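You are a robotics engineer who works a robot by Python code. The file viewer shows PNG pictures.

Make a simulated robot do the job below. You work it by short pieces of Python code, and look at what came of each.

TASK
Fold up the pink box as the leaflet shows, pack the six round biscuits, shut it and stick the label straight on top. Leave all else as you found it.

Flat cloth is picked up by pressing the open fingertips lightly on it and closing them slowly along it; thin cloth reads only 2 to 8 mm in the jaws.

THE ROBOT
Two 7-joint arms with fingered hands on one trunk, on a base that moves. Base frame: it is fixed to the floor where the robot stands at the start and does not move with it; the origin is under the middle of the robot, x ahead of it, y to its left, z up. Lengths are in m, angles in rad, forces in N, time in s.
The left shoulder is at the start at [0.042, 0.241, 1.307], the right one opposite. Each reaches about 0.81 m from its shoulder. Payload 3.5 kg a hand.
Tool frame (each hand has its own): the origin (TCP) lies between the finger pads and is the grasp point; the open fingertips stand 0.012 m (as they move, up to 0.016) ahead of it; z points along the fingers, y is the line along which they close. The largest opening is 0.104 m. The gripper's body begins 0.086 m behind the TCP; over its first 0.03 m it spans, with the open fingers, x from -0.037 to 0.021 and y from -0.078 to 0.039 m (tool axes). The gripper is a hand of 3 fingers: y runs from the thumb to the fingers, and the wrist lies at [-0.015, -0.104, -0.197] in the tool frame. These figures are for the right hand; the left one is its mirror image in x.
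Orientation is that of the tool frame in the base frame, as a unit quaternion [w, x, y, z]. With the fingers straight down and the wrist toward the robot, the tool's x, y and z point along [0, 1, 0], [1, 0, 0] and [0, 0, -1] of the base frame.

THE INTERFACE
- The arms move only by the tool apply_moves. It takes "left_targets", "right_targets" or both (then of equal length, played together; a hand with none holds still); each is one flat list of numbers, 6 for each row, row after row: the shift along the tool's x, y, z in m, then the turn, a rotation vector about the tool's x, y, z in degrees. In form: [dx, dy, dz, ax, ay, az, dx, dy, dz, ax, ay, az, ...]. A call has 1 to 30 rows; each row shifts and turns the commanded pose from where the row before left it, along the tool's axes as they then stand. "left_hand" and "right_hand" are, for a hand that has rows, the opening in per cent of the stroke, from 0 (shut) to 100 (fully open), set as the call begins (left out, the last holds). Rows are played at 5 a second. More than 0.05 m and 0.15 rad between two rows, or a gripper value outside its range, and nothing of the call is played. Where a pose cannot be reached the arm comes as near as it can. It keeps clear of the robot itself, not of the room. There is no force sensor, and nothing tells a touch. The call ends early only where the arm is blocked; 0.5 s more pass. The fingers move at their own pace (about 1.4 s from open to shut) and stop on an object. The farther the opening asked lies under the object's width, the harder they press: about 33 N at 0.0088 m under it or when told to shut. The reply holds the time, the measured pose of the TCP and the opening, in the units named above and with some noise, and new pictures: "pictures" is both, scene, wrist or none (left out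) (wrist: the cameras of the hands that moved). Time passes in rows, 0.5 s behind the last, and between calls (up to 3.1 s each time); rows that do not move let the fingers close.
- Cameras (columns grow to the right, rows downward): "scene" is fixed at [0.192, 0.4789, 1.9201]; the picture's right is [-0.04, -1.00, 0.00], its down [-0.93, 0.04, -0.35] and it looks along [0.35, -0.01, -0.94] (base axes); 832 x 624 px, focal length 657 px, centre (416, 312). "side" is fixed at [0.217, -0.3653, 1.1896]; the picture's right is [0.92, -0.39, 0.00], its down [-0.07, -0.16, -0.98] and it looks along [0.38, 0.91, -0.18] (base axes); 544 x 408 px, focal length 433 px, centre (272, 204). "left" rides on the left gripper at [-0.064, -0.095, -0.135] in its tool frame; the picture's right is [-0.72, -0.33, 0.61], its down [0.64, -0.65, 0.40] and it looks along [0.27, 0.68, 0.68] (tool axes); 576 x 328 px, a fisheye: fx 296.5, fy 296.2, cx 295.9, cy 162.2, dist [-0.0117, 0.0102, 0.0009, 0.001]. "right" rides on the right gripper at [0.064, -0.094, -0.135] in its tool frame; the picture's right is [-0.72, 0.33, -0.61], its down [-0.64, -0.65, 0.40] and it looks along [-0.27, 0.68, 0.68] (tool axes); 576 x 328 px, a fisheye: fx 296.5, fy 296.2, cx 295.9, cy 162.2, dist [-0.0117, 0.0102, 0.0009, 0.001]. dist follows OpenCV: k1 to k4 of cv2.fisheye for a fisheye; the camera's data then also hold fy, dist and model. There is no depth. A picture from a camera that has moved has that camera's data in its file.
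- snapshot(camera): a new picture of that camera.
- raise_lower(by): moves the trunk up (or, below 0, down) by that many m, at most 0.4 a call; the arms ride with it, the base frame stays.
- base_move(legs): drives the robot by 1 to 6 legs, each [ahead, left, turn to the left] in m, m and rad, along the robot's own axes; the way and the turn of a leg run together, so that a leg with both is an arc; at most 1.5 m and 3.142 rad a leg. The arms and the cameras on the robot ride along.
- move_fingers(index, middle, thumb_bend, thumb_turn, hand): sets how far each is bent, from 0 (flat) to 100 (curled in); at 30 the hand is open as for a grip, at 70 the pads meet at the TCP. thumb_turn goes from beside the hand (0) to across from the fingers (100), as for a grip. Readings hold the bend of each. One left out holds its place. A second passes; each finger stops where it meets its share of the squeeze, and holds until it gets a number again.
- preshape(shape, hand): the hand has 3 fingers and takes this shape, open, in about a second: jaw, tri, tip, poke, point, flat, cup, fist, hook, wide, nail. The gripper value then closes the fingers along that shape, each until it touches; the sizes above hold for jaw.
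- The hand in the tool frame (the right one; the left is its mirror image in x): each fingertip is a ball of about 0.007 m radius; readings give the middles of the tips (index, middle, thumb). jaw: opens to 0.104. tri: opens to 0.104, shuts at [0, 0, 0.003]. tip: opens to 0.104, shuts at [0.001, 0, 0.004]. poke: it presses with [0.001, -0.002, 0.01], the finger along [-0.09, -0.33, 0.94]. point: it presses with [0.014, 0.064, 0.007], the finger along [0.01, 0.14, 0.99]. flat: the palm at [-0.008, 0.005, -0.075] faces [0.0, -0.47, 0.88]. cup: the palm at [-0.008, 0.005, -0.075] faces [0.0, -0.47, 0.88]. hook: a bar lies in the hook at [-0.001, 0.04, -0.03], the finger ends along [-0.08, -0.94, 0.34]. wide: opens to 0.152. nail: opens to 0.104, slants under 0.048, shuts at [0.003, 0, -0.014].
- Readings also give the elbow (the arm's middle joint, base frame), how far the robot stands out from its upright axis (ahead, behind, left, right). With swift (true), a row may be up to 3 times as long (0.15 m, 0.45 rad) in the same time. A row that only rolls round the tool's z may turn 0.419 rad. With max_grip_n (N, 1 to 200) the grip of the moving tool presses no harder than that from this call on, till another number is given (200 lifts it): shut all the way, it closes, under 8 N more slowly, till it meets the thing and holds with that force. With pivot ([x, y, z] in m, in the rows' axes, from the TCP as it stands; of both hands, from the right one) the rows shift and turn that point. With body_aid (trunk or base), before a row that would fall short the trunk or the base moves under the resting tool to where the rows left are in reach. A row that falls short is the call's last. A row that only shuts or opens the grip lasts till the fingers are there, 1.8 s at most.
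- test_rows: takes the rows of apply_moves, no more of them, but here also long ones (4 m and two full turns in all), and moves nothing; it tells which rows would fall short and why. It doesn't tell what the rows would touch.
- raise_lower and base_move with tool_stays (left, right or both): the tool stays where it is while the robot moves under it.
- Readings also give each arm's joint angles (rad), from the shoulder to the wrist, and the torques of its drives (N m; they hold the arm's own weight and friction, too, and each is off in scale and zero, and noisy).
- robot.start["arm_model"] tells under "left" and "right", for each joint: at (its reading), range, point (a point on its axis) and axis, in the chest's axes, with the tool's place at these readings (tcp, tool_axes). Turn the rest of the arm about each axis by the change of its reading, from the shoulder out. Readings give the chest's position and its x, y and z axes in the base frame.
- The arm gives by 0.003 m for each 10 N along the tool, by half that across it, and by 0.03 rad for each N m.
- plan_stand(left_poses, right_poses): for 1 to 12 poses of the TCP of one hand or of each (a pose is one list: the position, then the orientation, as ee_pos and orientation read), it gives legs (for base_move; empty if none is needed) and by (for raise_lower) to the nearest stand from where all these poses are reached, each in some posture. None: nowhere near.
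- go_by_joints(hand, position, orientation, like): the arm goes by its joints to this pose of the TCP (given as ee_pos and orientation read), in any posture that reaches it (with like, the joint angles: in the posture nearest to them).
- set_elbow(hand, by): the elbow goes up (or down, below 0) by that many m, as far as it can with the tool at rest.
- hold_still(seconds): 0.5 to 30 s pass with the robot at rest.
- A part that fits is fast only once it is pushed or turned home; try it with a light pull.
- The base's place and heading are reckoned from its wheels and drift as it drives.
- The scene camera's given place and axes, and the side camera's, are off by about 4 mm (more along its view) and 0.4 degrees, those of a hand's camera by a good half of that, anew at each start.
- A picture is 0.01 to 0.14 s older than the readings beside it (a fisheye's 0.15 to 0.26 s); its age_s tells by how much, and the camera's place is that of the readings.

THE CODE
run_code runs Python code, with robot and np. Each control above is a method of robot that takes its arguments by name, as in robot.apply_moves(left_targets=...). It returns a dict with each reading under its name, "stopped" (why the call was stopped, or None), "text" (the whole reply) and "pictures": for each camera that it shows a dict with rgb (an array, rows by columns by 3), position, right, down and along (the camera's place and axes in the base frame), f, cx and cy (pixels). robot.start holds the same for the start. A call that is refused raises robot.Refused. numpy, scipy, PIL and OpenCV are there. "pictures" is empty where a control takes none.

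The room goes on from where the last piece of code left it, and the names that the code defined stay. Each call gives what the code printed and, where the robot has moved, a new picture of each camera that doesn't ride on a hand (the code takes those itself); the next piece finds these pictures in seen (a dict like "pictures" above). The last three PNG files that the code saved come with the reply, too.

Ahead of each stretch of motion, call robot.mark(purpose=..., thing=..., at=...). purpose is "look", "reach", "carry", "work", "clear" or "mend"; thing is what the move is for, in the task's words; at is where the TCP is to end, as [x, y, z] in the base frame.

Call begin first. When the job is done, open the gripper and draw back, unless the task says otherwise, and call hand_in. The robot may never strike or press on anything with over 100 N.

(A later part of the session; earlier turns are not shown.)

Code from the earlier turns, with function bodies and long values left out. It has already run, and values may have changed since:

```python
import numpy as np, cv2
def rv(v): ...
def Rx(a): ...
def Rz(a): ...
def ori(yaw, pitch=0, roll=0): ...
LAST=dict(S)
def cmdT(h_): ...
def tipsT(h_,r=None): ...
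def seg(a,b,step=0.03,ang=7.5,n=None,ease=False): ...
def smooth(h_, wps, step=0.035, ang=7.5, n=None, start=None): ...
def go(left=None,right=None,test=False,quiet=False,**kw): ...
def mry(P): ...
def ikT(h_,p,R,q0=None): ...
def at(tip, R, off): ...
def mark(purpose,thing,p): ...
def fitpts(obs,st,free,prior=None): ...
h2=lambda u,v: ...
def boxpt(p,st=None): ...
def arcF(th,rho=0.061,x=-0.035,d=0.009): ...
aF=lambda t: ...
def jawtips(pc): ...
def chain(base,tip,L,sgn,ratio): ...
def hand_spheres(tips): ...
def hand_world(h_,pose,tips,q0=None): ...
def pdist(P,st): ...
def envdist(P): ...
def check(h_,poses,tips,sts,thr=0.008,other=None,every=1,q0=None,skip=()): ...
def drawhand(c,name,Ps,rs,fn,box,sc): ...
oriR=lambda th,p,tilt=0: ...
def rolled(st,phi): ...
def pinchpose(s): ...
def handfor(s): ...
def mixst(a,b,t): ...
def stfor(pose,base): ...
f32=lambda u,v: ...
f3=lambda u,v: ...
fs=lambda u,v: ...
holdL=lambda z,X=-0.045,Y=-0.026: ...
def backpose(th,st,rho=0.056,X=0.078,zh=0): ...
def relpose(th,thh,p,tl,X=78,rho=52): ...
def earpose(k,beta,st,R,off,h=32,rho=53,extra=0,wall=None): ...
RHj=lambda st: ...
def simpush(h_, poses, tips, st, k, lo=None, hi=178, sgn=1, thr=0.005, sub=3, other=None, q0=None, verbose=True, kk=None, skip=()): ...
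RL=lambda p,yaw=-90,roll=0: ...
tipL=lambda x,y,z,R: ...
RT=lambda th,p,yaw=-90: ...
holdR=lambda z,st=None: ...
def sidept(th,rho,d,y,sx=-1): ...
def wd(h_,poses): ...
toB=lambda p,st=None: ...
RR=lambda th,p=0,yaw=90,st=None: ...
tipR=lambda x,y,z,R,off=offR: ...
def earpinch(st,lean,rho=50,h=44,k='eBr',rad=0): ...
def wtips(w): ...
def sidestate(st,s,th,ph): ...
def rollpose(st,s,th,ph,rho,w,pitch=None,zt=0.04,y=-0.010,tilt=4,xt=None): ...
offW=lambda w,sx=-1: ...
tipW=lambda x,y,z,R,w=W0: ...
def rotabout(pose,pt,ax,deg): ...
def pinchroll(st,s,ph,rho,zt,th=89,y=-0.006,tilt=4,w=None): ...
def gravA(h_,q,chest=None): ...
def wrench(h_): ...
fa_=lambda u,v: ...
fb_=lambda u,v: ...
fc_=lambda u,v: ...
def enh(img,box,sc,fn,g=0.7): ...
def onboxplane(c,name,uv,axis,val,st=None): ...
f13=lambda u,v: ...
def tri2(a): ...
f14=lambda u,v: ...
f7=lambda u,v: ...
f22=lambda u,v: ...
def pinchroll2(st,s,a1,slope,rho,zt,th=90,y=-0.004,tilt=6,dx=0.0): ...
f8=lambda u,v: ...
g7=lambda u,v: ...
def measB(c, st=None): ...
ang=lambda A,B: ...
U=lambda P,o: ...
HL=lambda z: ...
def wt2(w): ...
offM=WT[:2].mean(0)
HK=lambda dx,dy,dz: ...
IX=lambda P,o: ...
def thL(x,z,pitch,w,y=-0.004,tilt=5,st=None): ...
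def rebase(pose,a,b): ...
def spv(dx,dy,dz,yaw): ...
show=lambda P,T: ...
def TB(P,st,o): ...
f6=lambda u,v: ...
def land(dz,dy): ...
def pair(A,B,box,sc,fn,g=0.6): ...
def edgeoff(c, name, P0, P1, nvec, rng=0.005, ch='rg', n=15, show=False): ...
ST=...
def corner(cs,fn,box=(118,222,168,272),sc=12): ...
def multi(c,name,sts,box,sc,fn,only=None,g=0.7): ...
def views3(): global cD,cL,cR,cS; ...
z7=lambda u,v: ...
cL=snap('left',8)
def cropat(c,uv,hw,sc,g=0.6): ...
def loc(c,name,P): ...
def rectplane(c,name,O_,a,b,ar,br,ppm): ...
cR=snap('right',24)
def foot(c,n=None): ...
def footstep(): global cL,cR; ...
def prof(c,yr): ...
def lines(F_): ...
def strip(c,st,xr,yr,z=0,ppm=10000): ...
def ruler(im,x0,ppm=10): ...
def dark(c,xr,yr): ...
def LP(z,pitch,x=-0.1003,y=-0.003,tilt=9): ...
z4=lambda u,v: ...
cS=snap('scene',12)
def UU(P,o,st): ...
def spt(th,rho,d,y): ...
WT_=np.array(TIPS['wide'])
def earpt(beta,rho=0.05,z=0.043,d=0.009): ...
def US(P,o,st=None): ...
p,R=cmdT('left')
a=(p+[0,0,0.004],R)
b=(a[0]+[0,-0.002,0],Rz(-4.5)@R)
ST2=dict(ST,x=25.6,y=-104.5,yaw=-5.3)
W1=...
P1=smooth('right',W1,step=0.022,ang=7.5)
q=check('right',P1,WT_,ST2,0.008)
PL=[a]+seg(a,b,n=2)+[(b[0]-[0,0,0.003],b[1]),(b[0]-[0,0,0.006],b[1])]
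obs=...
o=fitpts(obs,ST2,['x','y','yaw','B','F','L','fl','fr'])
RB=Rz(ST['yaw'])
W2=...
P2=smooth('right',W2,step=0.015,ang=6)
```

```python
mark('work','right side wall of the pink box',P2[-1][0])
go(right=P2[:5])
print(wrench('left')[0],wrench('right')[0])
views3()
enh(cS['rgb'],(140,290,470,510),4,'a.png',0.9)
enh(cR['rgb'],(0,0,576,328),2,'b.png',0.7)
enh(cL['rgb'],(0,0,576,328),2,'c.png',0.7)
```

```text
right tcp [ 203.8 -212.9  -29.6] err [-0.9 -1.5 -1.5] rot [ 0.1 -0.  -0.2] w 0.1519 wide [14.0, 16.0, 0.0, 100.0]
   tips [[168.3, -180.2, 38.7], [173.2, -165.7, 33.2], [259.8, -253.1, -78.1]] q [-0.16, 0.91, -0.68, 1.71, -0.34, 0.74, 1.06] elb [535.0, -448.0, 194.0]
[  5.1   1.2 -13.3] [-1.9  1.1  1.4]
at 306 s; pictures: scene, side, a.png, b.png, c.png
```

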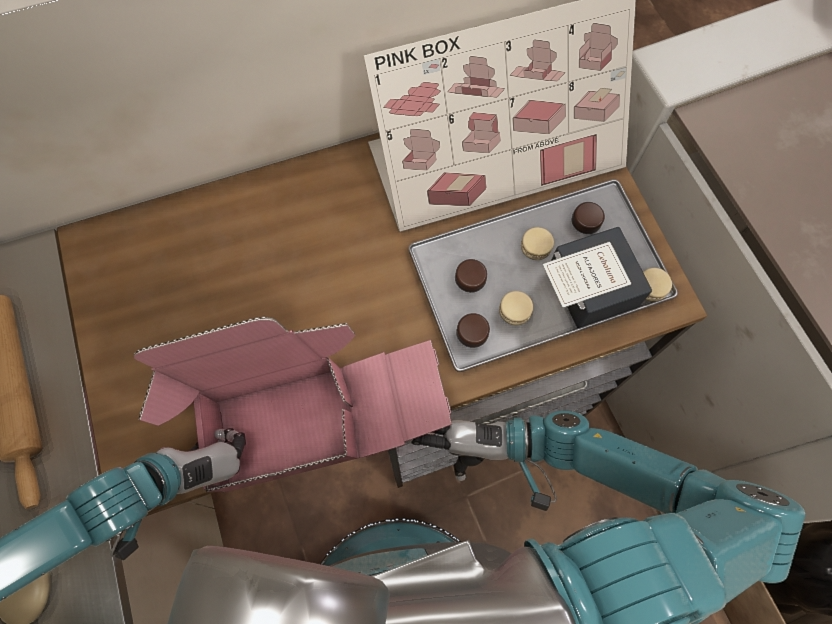

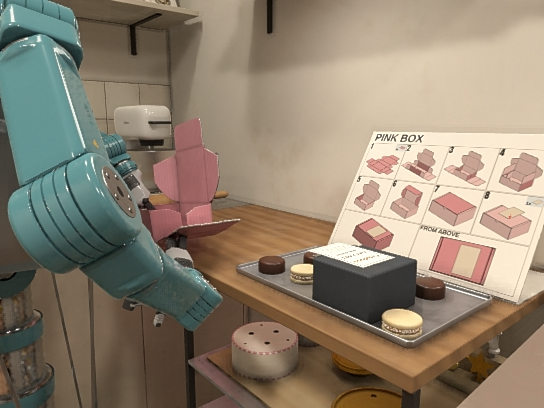

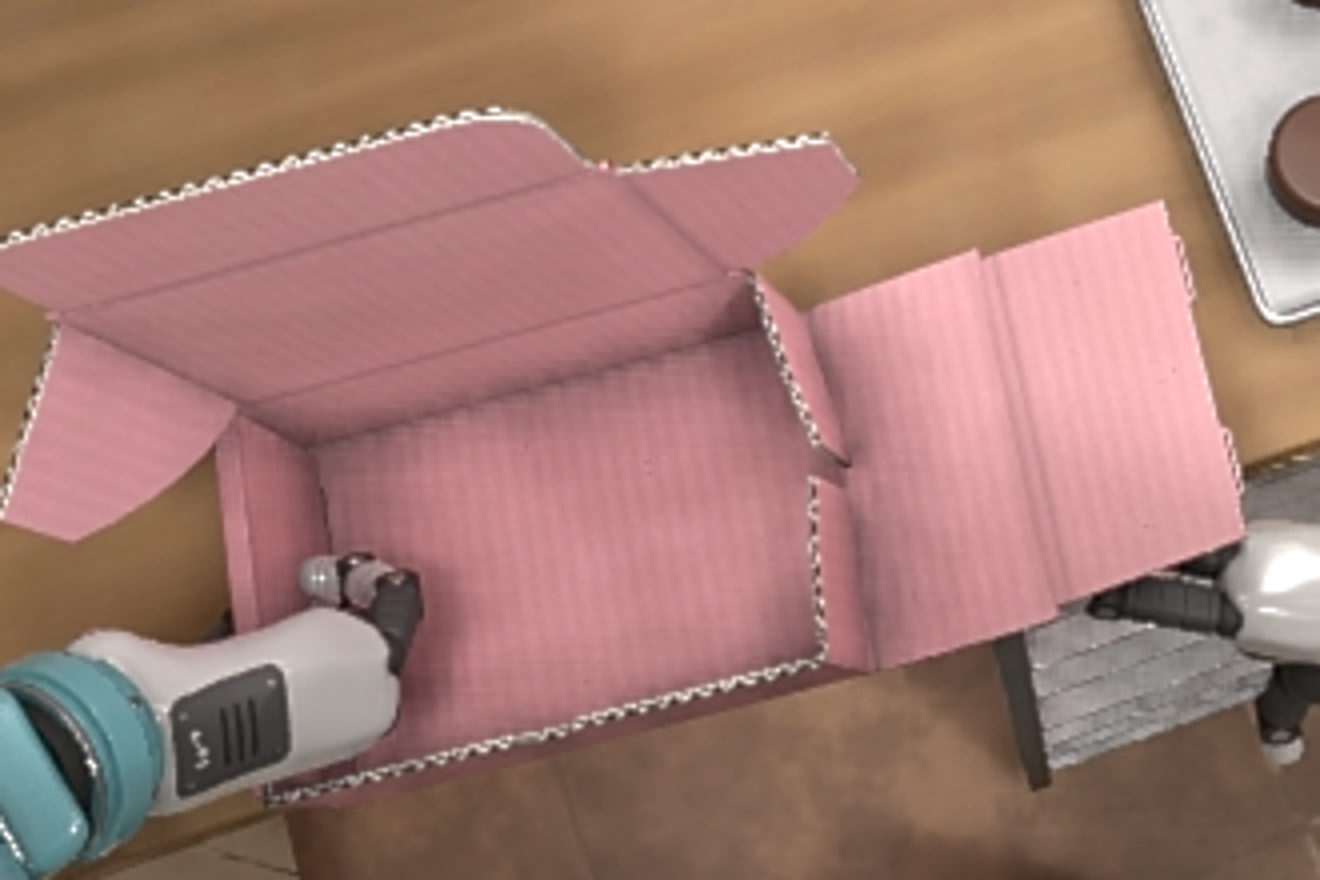

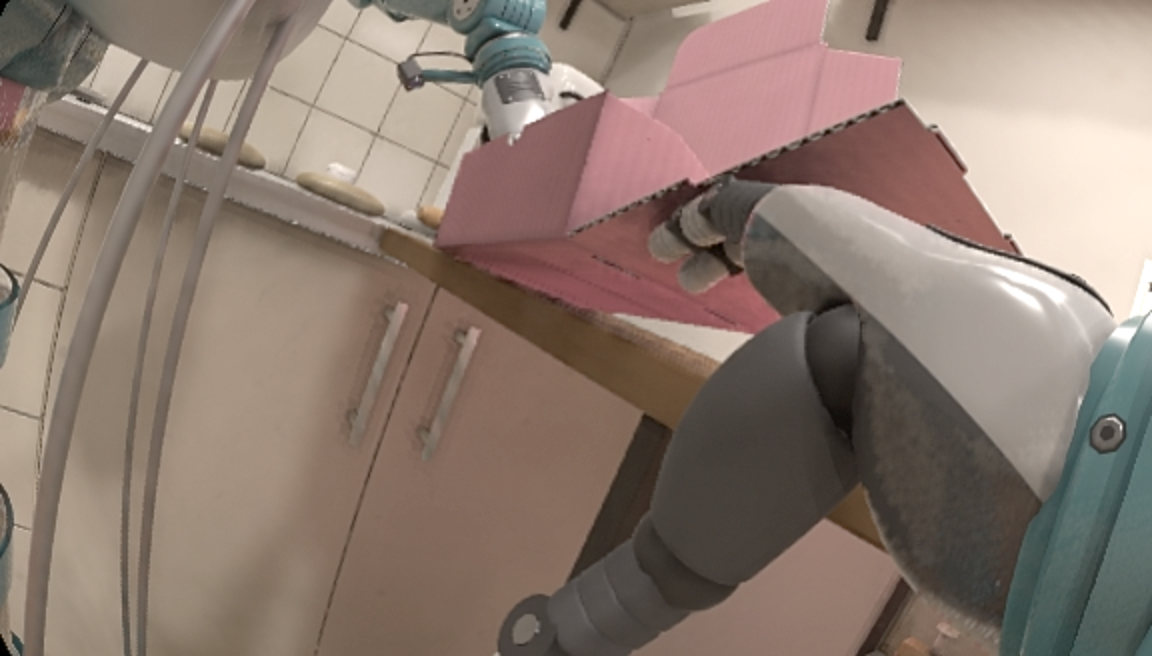

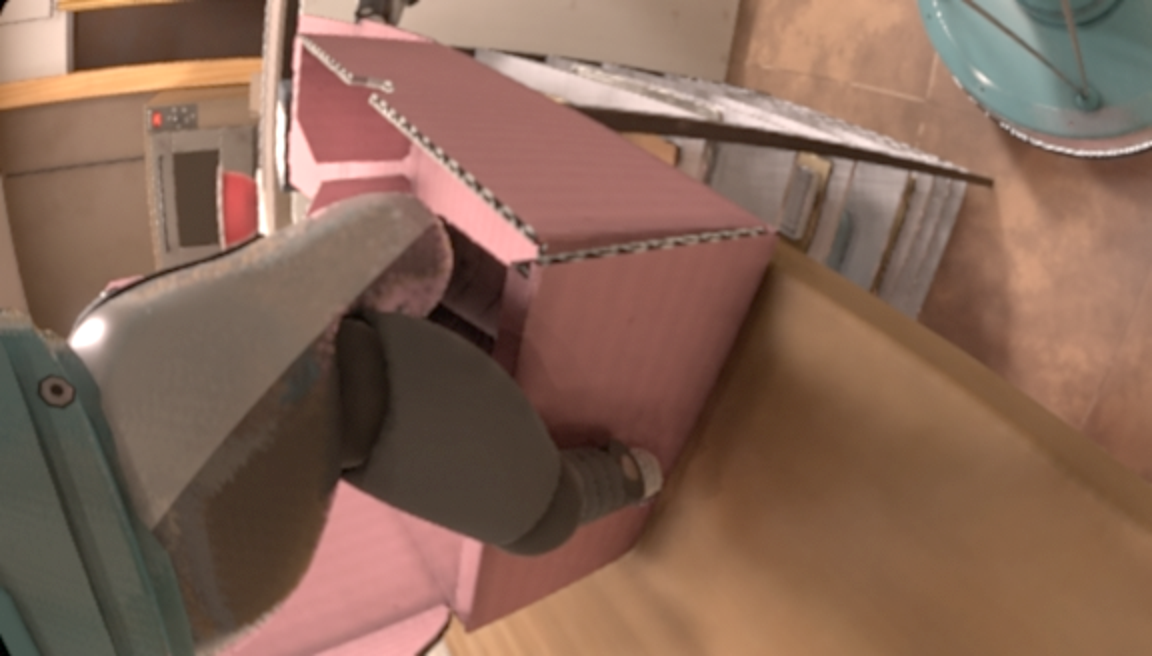

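```python
p,R=cmdT('left')
ax=RB[:,1]
b=(p+[0,0,0.001],rv(ax*np.radians(14))@R)
PL=seg((p,R),b,n=3)
check('left',PL,np.array(LAST['left_fingertips'])*[-1,1,1],ST,0.004)
mark('mend','left wall of the pink box',b[0])
go(left=PL)
print(wrench('left')[0],wrench('right')[0],LAST['left_fingertips'])
views3()
enh(cS['rgb'],(140,290,470,510),4,'a.png',0.9)
enh(cR['rgb'],(0,0,576,328),2,'b.png',0.7)
enh(cL['rgb'],(0,0,576,328),2,'c.png',0.7)
```

```text
0   eFl/thumb3 2, eBl/thumb3 1, Ol/thumb3 -1, Il/middle3 -4
1   eFl/thumb3 2, eBl/thumb3 1, Ol/thumb3 -1, Rl/thumb1 1, Il/index3 -4
2  [0.8, 0.8, -1.3, 2.3, 0.6, -1.2, -0.7] eFl/thumb1 0, eBl/thumb3 1, Ol/thumb1 -3, Rl/thumb1 -3, Il/index3 -4
left tcp [-72.1 -96.1  28.2] err [2.2 1.8 3.2] rot [ 0.1 -1.3 -0.4] w 0.0056 wide [70.0, 70.0, 67.0, 100.0]
   tips [[-65.9, -99.6, 19.7], [-62.2, -86.2, 28.0], [-84.0, -93.4, 29.3]] q [1.1, 0.86, -1.63, 2.25, 0.64, -1.02, -0.49] elb [-384.0, -237.0, 283.0]
[-3.4  0.3 -7.3] [-0.7 -0.1  2. ] [[-0.0046, 0.0096, 0.0033], [0.0114, 0.0072, 0.0038], [-0.0017, -0.0117, 0.0033]]
at 307 s; pictures: scene, side, a.png, b.png, c.png
```

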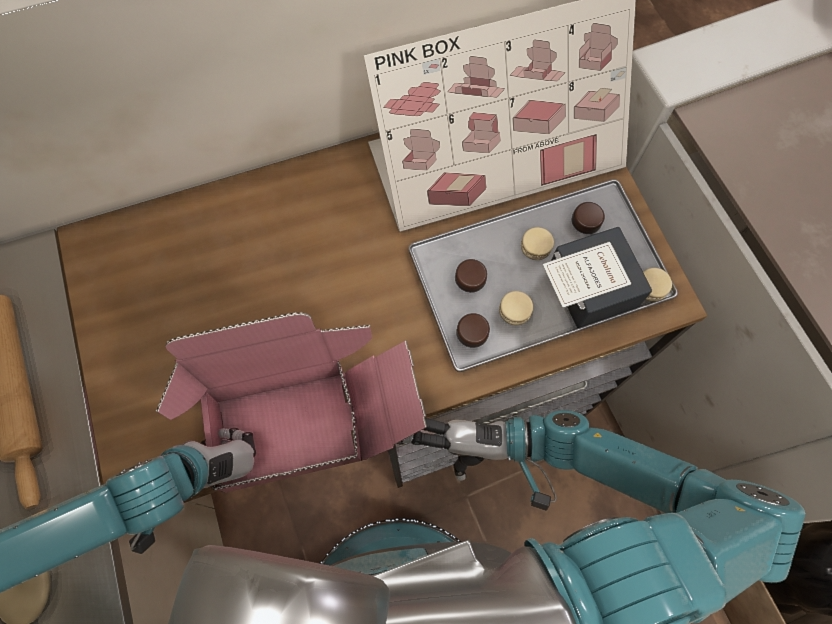

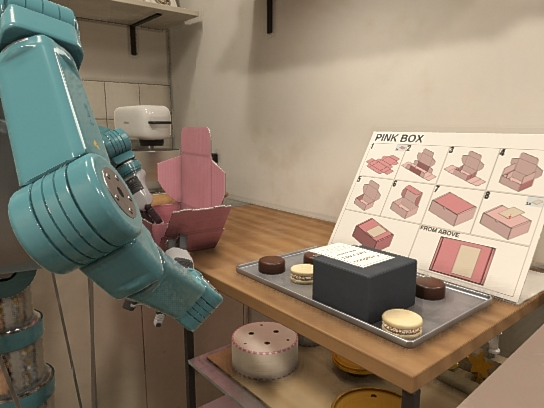

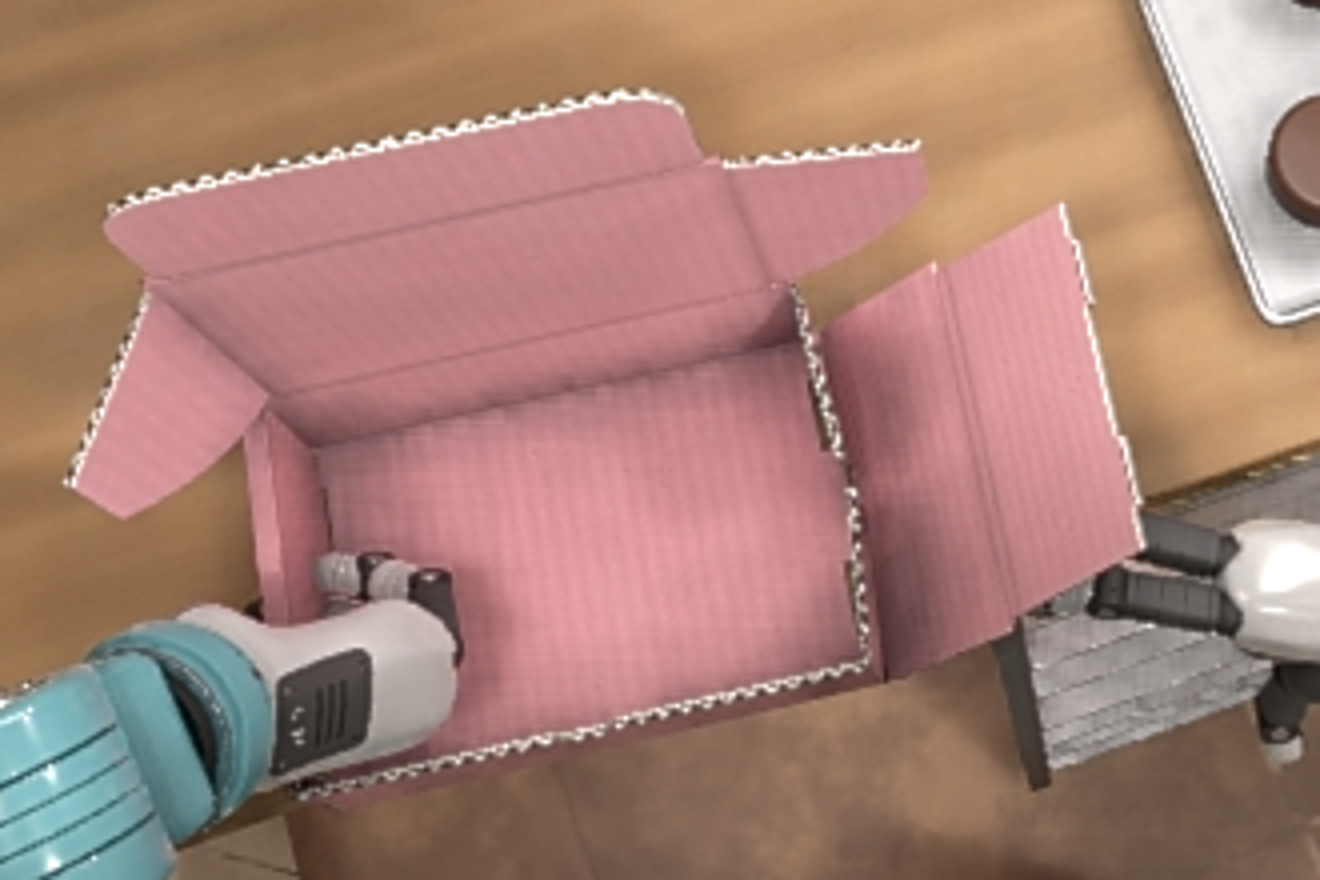

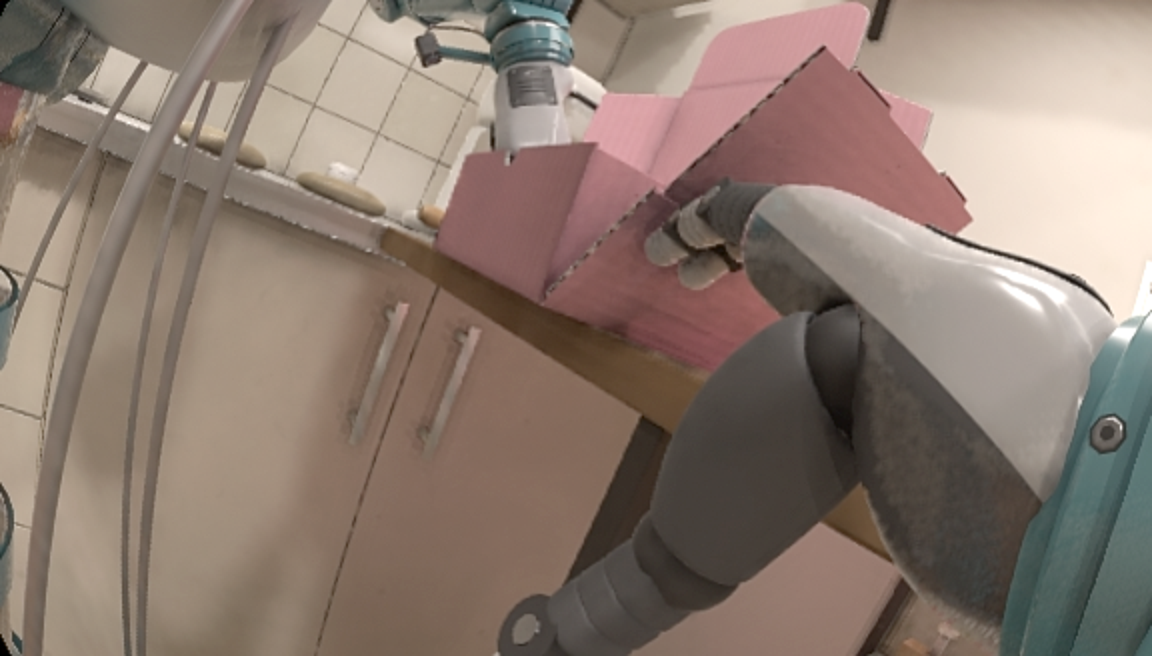

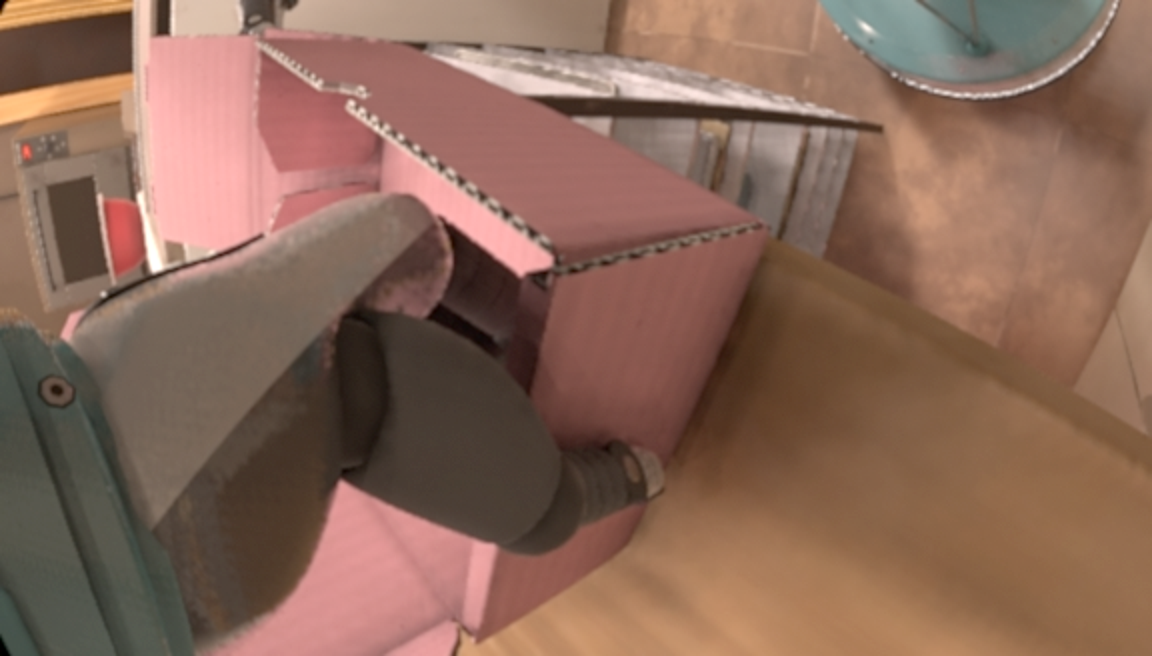

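```python
obs=[(cS,'scene','Ir',(255.7,63.8),z4(1061,204)),(cS,'scene','Ir',(255.7,-63.8),z4(1141,549)),(cS,'scene','Or',(177.9,70.8),z4(934,264)),(cS,'scene','Or',(177.9,-70.8),z4(1013,627)),(cS,'scene','base',(97.2,22),z4(826,451)),(cS,'scene','base',(97.2,-22),z4(849,560)),(cS,'scene','base',(104,-70.8),z4(888,680)),(cS,'scene','B',(100.7,143),z4(791,285)),(cS,'scene','F',(100.7,-142.7),z4(866,661)),(cS,'scene','F',(-100.7,-142.7),z4(298,795)),(cS,'scene','fr',(156.8,250),z4(919,144)),(cS,'scene','fl',(-156.8,250),z4(66,485)),(cS,'scene','fl',(-156.8,203),z4(125,519)),(cS,'scene','L',(93,279),z4(717,157)),(cS,'scene','L',(-93,279),z4(148,278))]
o=fitpts(obs,dict(ST,Or=45,Ir=0,Rr=0),['x','y','yaw','B','F','L','fl','fr','Or','Ir'])
ST.update(o);ST.update(eBr=88,eFr=88);RB=Rz(ST['yaw'])
def RRt(pitch,tilt,yaw=90): return RB@Rx(tilt)@ori(yaw,pitch)
def offF(w): t=wt2(w);return (t[0]+t[1])/2
def fiR(x,z,pitch,w,y=0.0,tilt=28,yaw=90): return at(boxpt((x,y,z)),RRt(pitch,tilt,yaw),offF(w))
def thR(x,z,pitch,w,y=0.0,tilt=28): return at(boxpt((x,y,z)),RRt(pitch,tilt),wt2(w)[2])
print(offF(0.152),offM)
W2=[UU(spt(th,rho,0.0095,y),o_,ST) for th,rho,y,o_ in ((66,0.064,-0.038,(60,38,24)),(85,0.068,-0.026,(70,30,20)))]+[fiR(0.1150,0.095,27,0.152,-0.012,22,84),fiR(0.112,0.122,25,0.152,-0.004,24)]
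P3=smooth('right',W2,step=0.016,ang=6)
LP_=cmdT('left')
print(len(P3));simpush('right',P3,WT_,ST,'Or',lo=ST['Or'],hi=92)
P4=[fiR(0.110,0.122,25,w,-0.002,26) for w in (0.140,0.125,0.110,0.095,0.080,0.065,0.05)]
def arcR(phi,rho):
    a1=np.radians(phi/2);hx=0.104-0.0068*np.sin(a1);hz=0.0739+0.0068*np.cos(a1);f=np.radians(phi)
    return hx-rho*np.sin(f)+0.0085*np.cos(f),hz+rho*np.cos(f)+0.0085*np.sin(f)
P5=[];S5=[]
for phi,rho,pt in ((18,0.044,25),(36,0.045,25),(54,0.046,25),(72,0.046,25),(90,0.046,24),(104,0.047,22),(117,0.049,21),(129,0.052,20)):
    x,z=arcR(phi,rho);P5.append(fiR(x,z,pt,0.05,0.0,28));S5.append(dict(ST,Or=90,Rr=phi/2,Ir=phi/2))
    print(phi,(toB(P5[-1][0]+P5[-1][1]@wt2(0.05)[2])*1000).round(1))
r=go(right=P3+P4+P5,test=True)
q=LAST['right_joint angles']
for pose in (P3+P4+P5)[::2]:
    q,e,_=ikT('right',pose[0],pose[1],q);print(np.round(q,2).tolist(),round(e,4))
```

```text
{'x': 25.9, 'y': -107.2, 'yaw': -6.7, 'B': 91.6, 'F': 87.2, 'L': -3.5, 'fl': 54.7, 'fr': -1.1, 'Or': 48.3, 'Ir': 3.5} res [-0.1 -0.8  0.1 -0.2  0.1 -0.6 -0.   0.6  0.4 -0.1 -0.1  0.1  0.7  0.6  0.7 -0.1  0.2  0.4 -0.9 -0.3  0.3 -0.1  0.8 -0.1 -0.8  0.1  0.7 -0.3 -1.9  0.3]
[-0.0024  0.0835 -0.0133] [-0.0024  0.0835 -0.0133]
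13
0 Or 61   Rr/index3 4
1 Or 71 index3  Rr/index3 3
2 Or 81 index3  Rr/index3 2
3 Or 86 index3  Rr/index3 1, Ir/index3 4
4 Or 86   Rr/index3 -1, Ir/index3 -1
5 Or 86   Rr/index3 -2, Ir/index3 -2
6 Or 86   Rr/index3 -1, Ir/index3 -2
7 Or 86   Rr/index3 -0, Ir/index3 -2, table/thumb3 0
8 Or 86   Rr/index3 1, Ir/index3 -2, table/thumb3 1
9 Or 86   Rr/index3 3, Ir/index3 -3
10 Or 86   Ir/index3 -4
11 Or 86   Ir/index3 -5
12 Or 86   Ir/index3 -5
q [0.74, 1.25, -1.29, 2.18, -1.13, 0.28, 1.58]
18 [156.    9.9 101.1]
36 [140.9   9.9  97.8]
54 [127.3   9.9  89.9]
72 [117.5   9.9  77.7]
90 [112.2   9.4  64.1]
104 [110.9   8.5  53.7]
117 [111.    8.   42.5]
129 [112.7   7.5  31.3]
every row is in reach
right fingertips at the last pose, as now bent (base frame): [[0.366, 0.658, 0.989], [0.381, 0.663, 0.997], [0.424, 0.511, 0.943]]
[-0.05, 1.02, -0.8, 1.82, -0.33, 0.61, 1.12] 0.0
[0.32, 1.13, -1.08, 1.94, -0.52, 0.48, 1.44] 0.0
[0.47, 1.16, -1.18, 2.0, -0.66, 0.42, 1.52] 0.0
[0.48, 1.18, -1.17, 2.05, -0.73, 0.34, 1.42] 0.0
[0.46, 1.2, -1.14, 2.1, -0.8, 0.26, 1.31] 0.0
[0.5, 1.22, -1.16, 2.14, -0.9, 0.21, 1.28] 0.0
[0.76, 1.25, -1.31, 2.18, -1.12, 0.28, 1.57] 0.0
[0.82, 1.25, -1.35, 2.24, -1.33, 0.24, 1.78] 0.0
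[0.76, 1.23, -1.26, 2.29, -1.58, 0.28, 2.04] 0.0
[0.49, 1.15, -0.93, 2.32, -1.75, 0.42, 2.18] 0.0
[0.17, 0.86, -0.51, 2.34, -1.89, 0.75, 2.15] 0.0
[0.08, 0.55, -0.38, 2.3, -2.02, 1.01, 2.06] 0.0
[0.04, 0.44, -0.39, 2.24, -2.11, 1.03, 1.99] 0.0
[0.0, 0.39, -0.4, 2.21, -2.2, 1.05, 1.97] 0.0
at 307 s; pictures: scene, side
```

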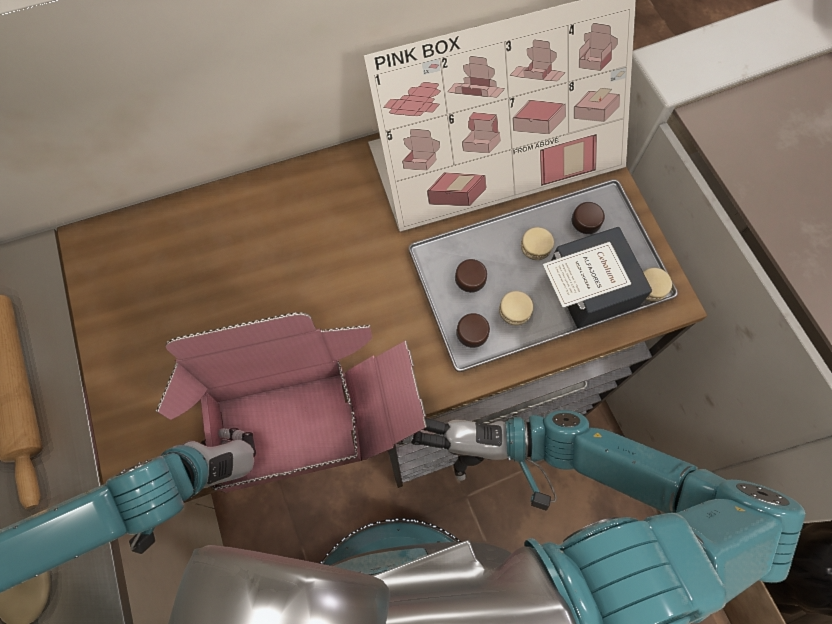

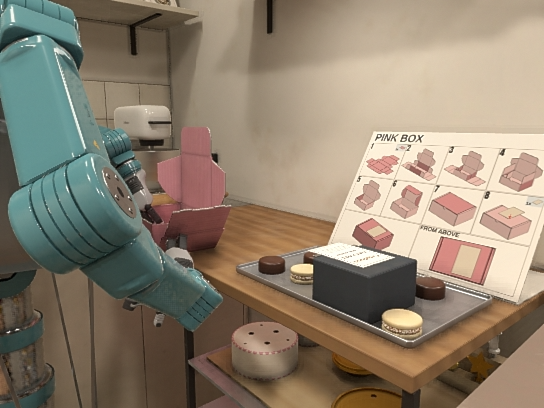

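```python
W2=[UU(spt(th,rho,0.0095,y),o_,ST) for th,rho,y,o_ in ((66,0.064,-0.038,(60,38,24)),(86,0.068,-0.026,(68,29,21)))]+[fiR(0.1145,0.095,22,0.152,-0.014,22,76),fiR(0.111,0.122,24,0.152,-0.004,25,88)]
P3=smooth('right',W2,step=0.016,ang=6)
check('right',P3,WT_,dict(ST,Or=90),0.008,skip=('Or','Rr','Ir'))
mark('work','right side wall of the pink box',P3[-1][0])
go(right=P3)
print(wrench('left')[0],wrench('right')[0])
views3()
enh(cS['rgb'],(140,290,470,510),4,'a.png',0.9)
enh(cR['rgb'],(0,0,576,328),2,'b.png',0.7)
enh(cL['rgb'],(0,0,576,328),2,'c.png',0.7)
```

```text
0   
1   
2   
3   eFr/index3 6
4   eFr/index3 7
5   
6   
7   
8   
9   
10   
11   
12  [1.2, 1.3, -1.8, 2.2, -0.6, 0.1, 1.1] 
right tcp [ 206.6 -117.4   77.7] err [-1.1  0.  -0.5] rot [0.1 0.  0.1] w 0.1519 wide [13.0, 16.0, 0.0, 100.0]
   tips [[134.8, -132.4, 119.3], [136.4, -116.6, 124.7], [288.7, -120.9, 58.7]] q [1.04, 1.27, -1.64, 2.22, -1.0, 0.13, 1.47] elb [587.0, -329.0, 327.0]
[-2.4  1.1 -7.6] [-2.8  1.1 -2.8]
at 310 s; pictures: scene, side, a.png, b.png, c.png
```

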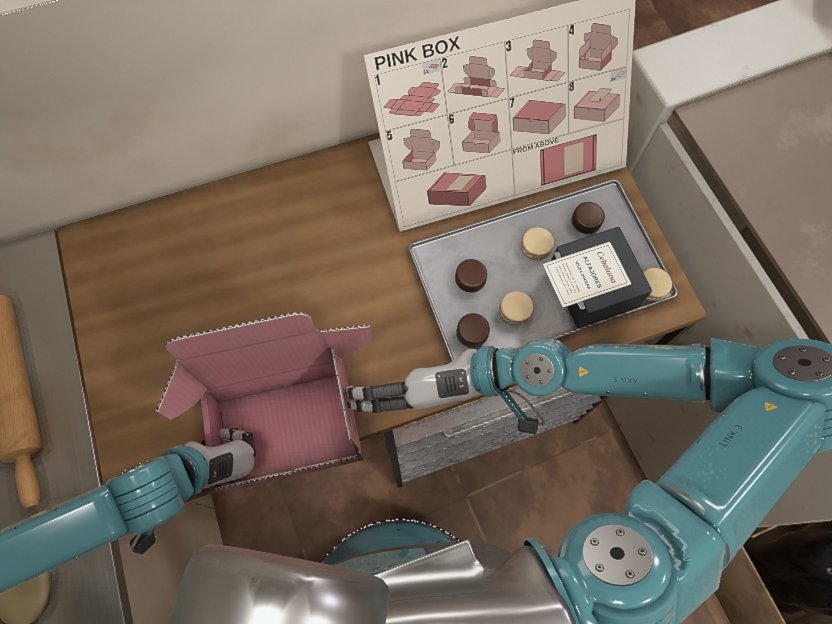

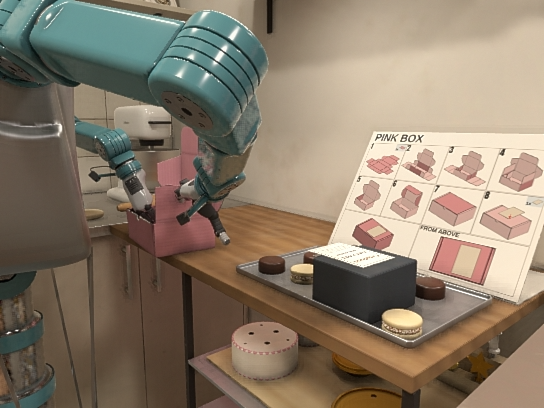

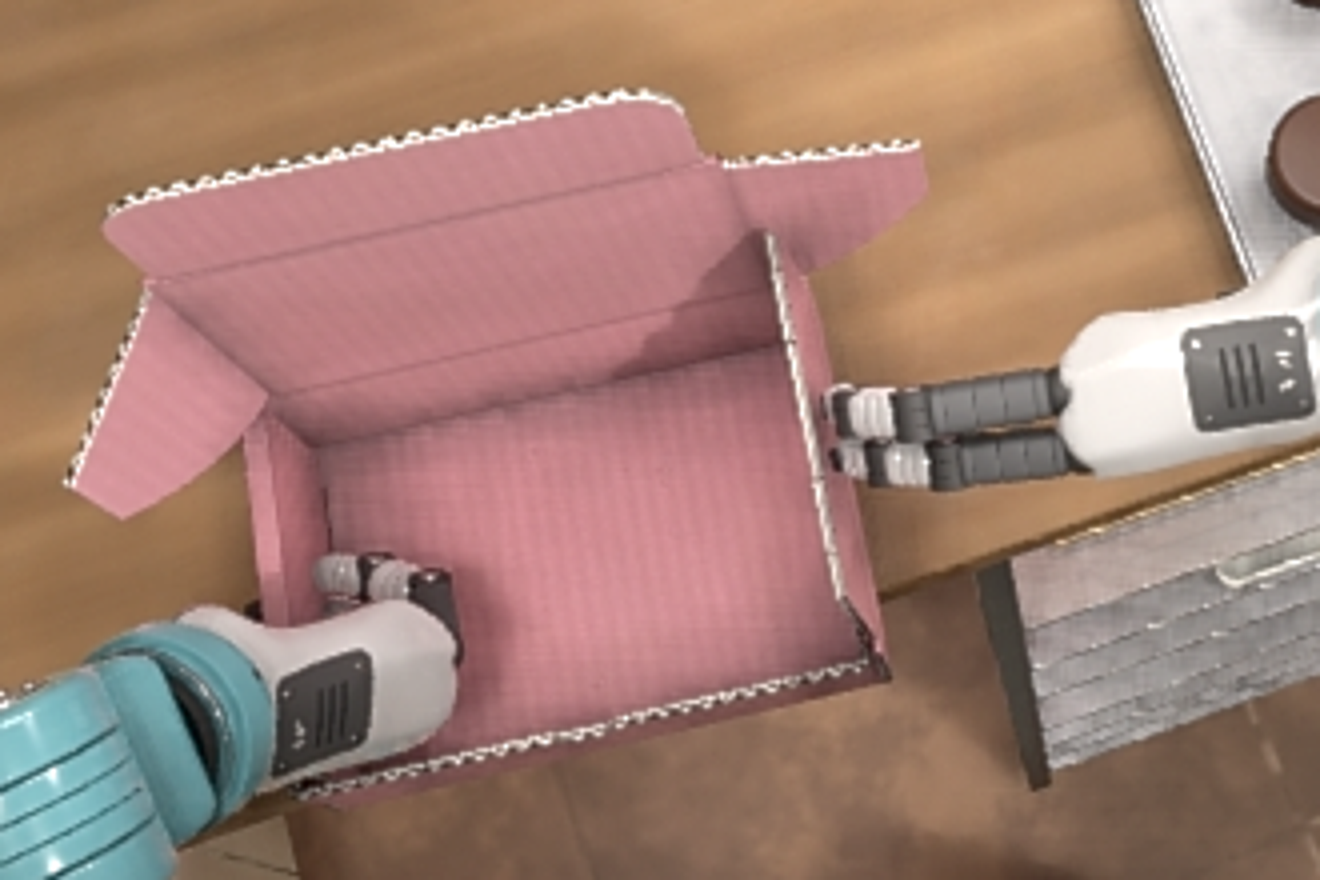

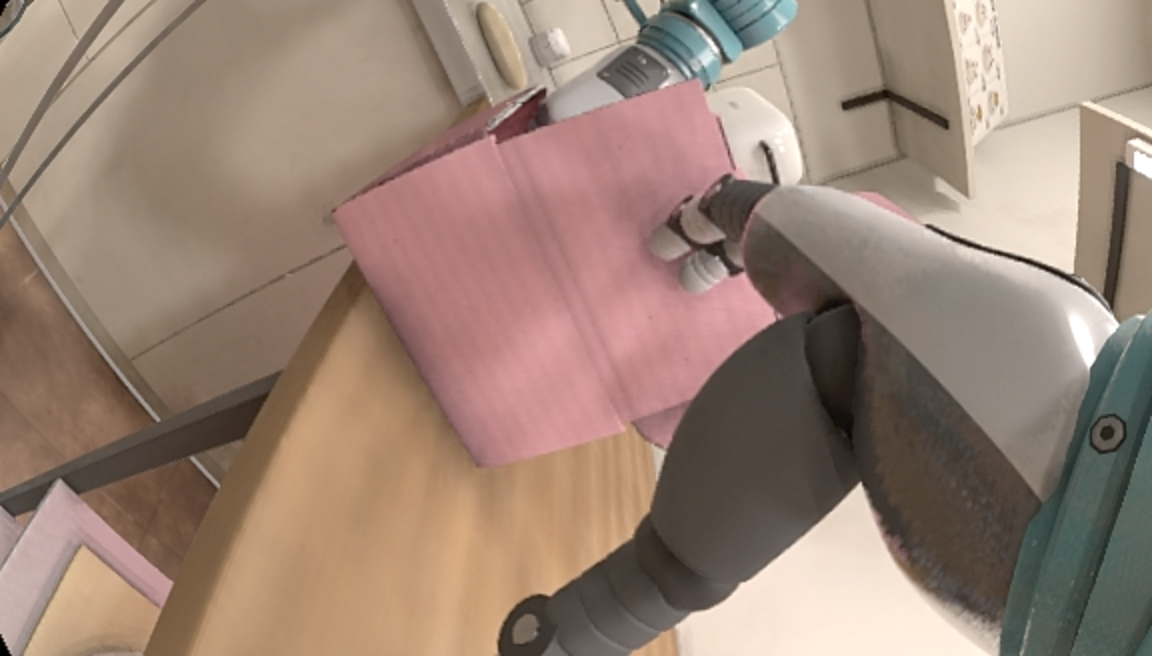

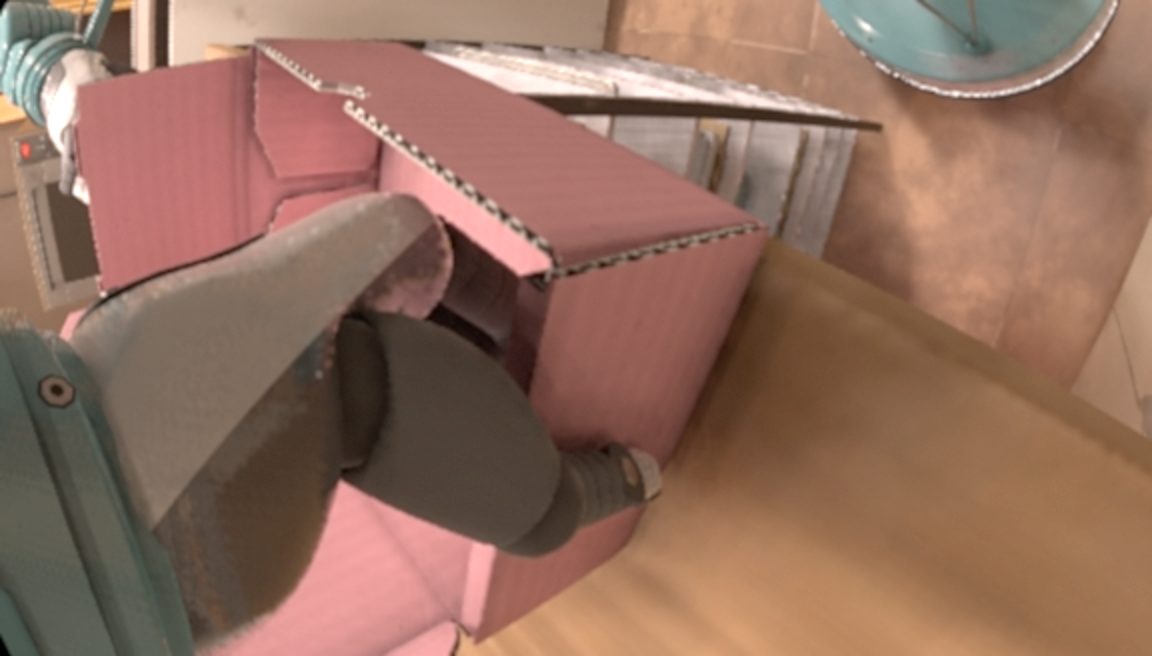

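```python
P4=[fiR(x,0.122,24,w,-0.002,t_) for x,w,t_ in ((0.110,0.128,25.5),(0.109,0.112,26),(0.108,0.096,26.5),(0.107,0.080,27),(0.105,0.065,27.5),(0.103,0.052,28),(0.102,0.05,28))]
mark('work','right inner wall of the pink box',P4[-1][0])
go(right=P4,right_hand=0.05/0.152*100,max_grip_n=14)
print(wrench('left')[0],wrench('right')[0],LAST['right_fingertips'],(np.array([toB(t) for t in tipsT('right')])*1000).round(1).tolist())
views3()
enh(cS['rgb'],(140,290,470,510),4,'a.png',0.9)
enh(cR['rgb'],(0,0,576,328),2,'b.png',0.7)
```

```text
right tcp [ 157.6 -123.7  113.5] err [-0.5 -0.3 -0.7] rot [-0.1 -0.1 -0.2] w 0.0585 wide [50.0, 51.0, 44.0, 99.0]
   tips [[124.9, -129.8, 119.2], [127.2, -114.5, 127.0], [192.9, -119.3, 97.8]] q [0.94, 1.17, -1.44, 2.35, -2.2, 0.27, 2.67] elb [575.0, -313.0, 305.0]
[-3.  -0.1 -7. ] [-2.1  0.7 -2.3] [[0.0061, 0.0329, 0.004], [-0.0112, 0.0324, 0.0041], [-0.0003, -0.0388, 0.0024]] [[101.0, -10.9, 119.2], [101.4, 4.5, 127.0], [167.2, 7.5, 97.8]]
at 312 s; pictures: scene, side, a.png, b.png
```

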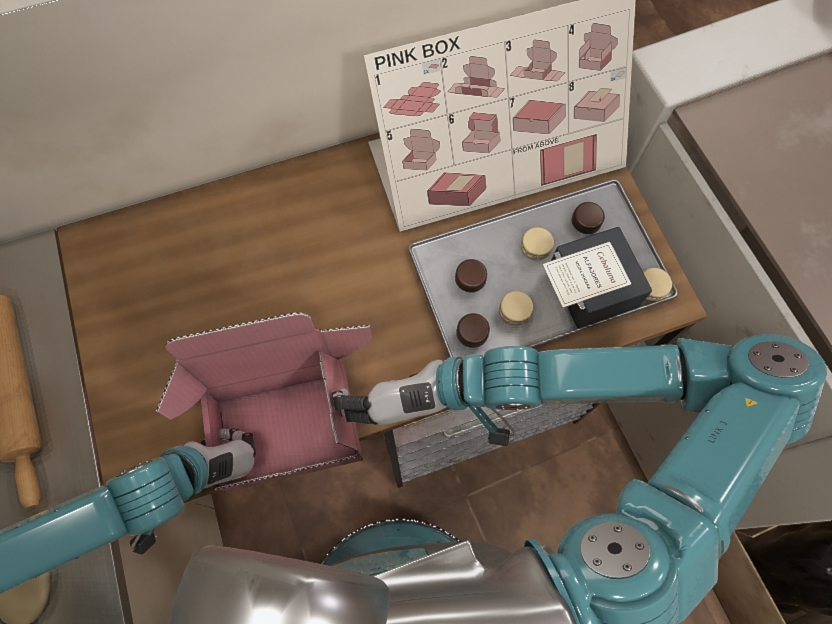

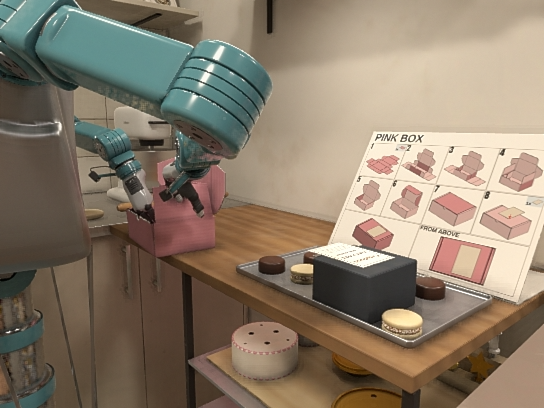

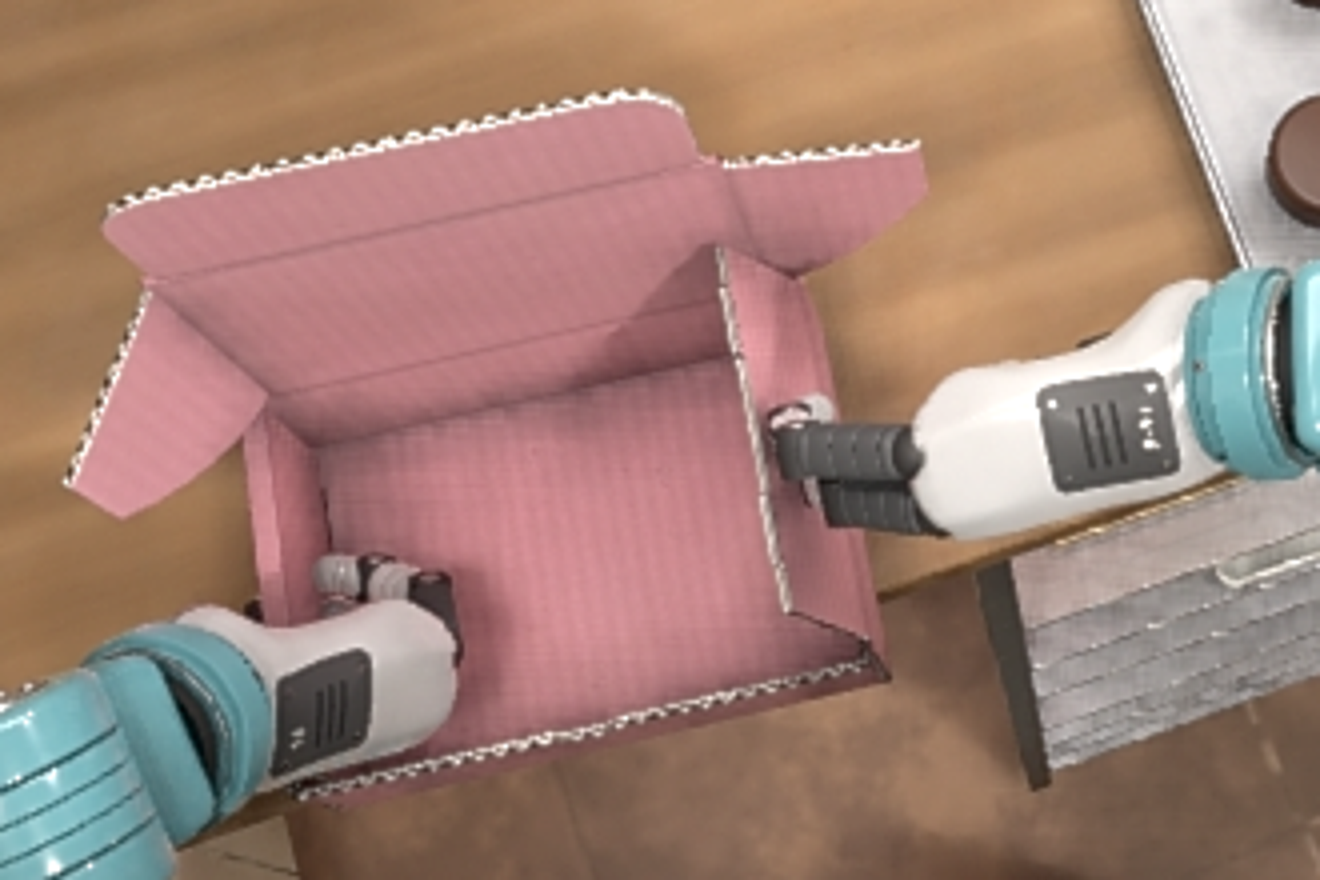

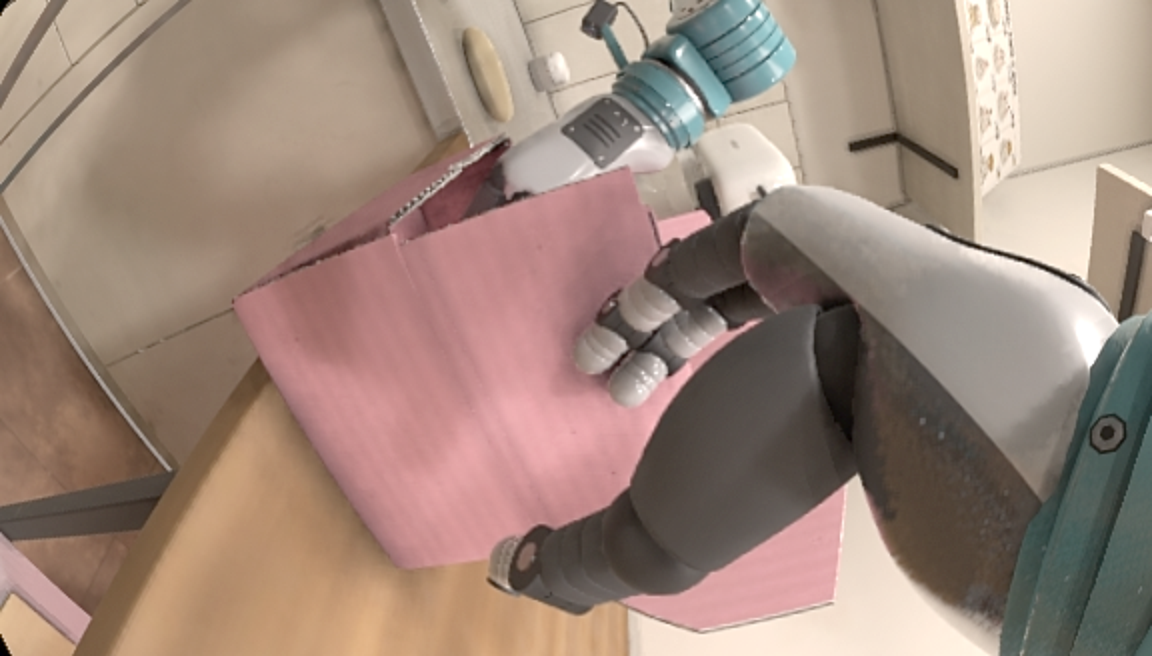

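```python
P5=[]
for phi,rho,pt in ((34,0.045,24),(53,0.046,24),(72,0.046,24),(90,0.046,24),(104,0.047,22),(117,0.049,21),(129,0.052,19)):
    x,z=arcR(phi,rho);P5.append(fiR(x,z,pt,0.05,0.0,28))
P6=[thR(0.1125,0.031,12,0.032,0.007,29),thR(0.1125,0.028,6,0.030,0.007,30),thR(0.1125,0.027,4,0.030,0.007,30)]
def RP(z,pitch,x=0.1006,y=0.006,tilt=31): return (boxpt((x,y,z)),RRt(pitch,tilt))
P7=[RP(0.028,6),RP(0.026,8),RP(0.010,8,tilt=34)]
r=go(right=P5+P6+P7,test=True)
q=LAST['right_joint angles']
for pose in (P5+P6+P7):
    q,e,_=ikT('right',pose[0],pose[1],q);print(np.round(q,2).tolist(),round(e,4))
```

```text
every row is in reach
right fingertips at the last pose, as now bent (base frame): [[0.4, 0.608, 0.918], [0.415, 0.61, 0.928], [0.422, 0.542, 0.914]]
[0.16, 0.76, -0.49, 2.34, -1.99, 0.84, 2.19] 0.0
[0.06, 0.52, -0.36, 2.32, -2.05, 1.05, 2.07] 0.0
[0.04, 0.45, -0.36, 2.28, -2.09, 1.07, 2.02] 0.0
[0.03, 0.43, -0.38, 2.24, -2.1, 1.04, 1.98] 0.0
[0.01, 0.4, -0.39, 2.23, -2.17, 1.06, 1.98] 0.0
[-0.01, 0.38, -0.4, 2.21, -2.2, 1.05, 1.96] 0.0
[-0.02, 0.36, -0.4, 2.2, -2.25, 1.06, 1.96] 0.0
[-0.04, 0.3, -0.4, 2.24, -2.44, 1.16, 2.02] 0.0
[-0.04, 0.25, -0.45, 2.26, -2.63, 1.22, 2.08] 0.0
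[-0.02, 0.24, -0.48, 2.26, -2.68, 1.24, 2.11] 0.0
[-0.07, 0.25, -0.41, 2.25, -2.6, 1.19, 2.02] 0.0
[-0.08, 0.26, -0.39, 2.24, -2.54, 1.16, 1.98] 0.0
[-0.15, 0.22, -0.37, 2.2, -2.56, 1.08, 1.86] 0.0
at 312 s; pictures: scene, side
```

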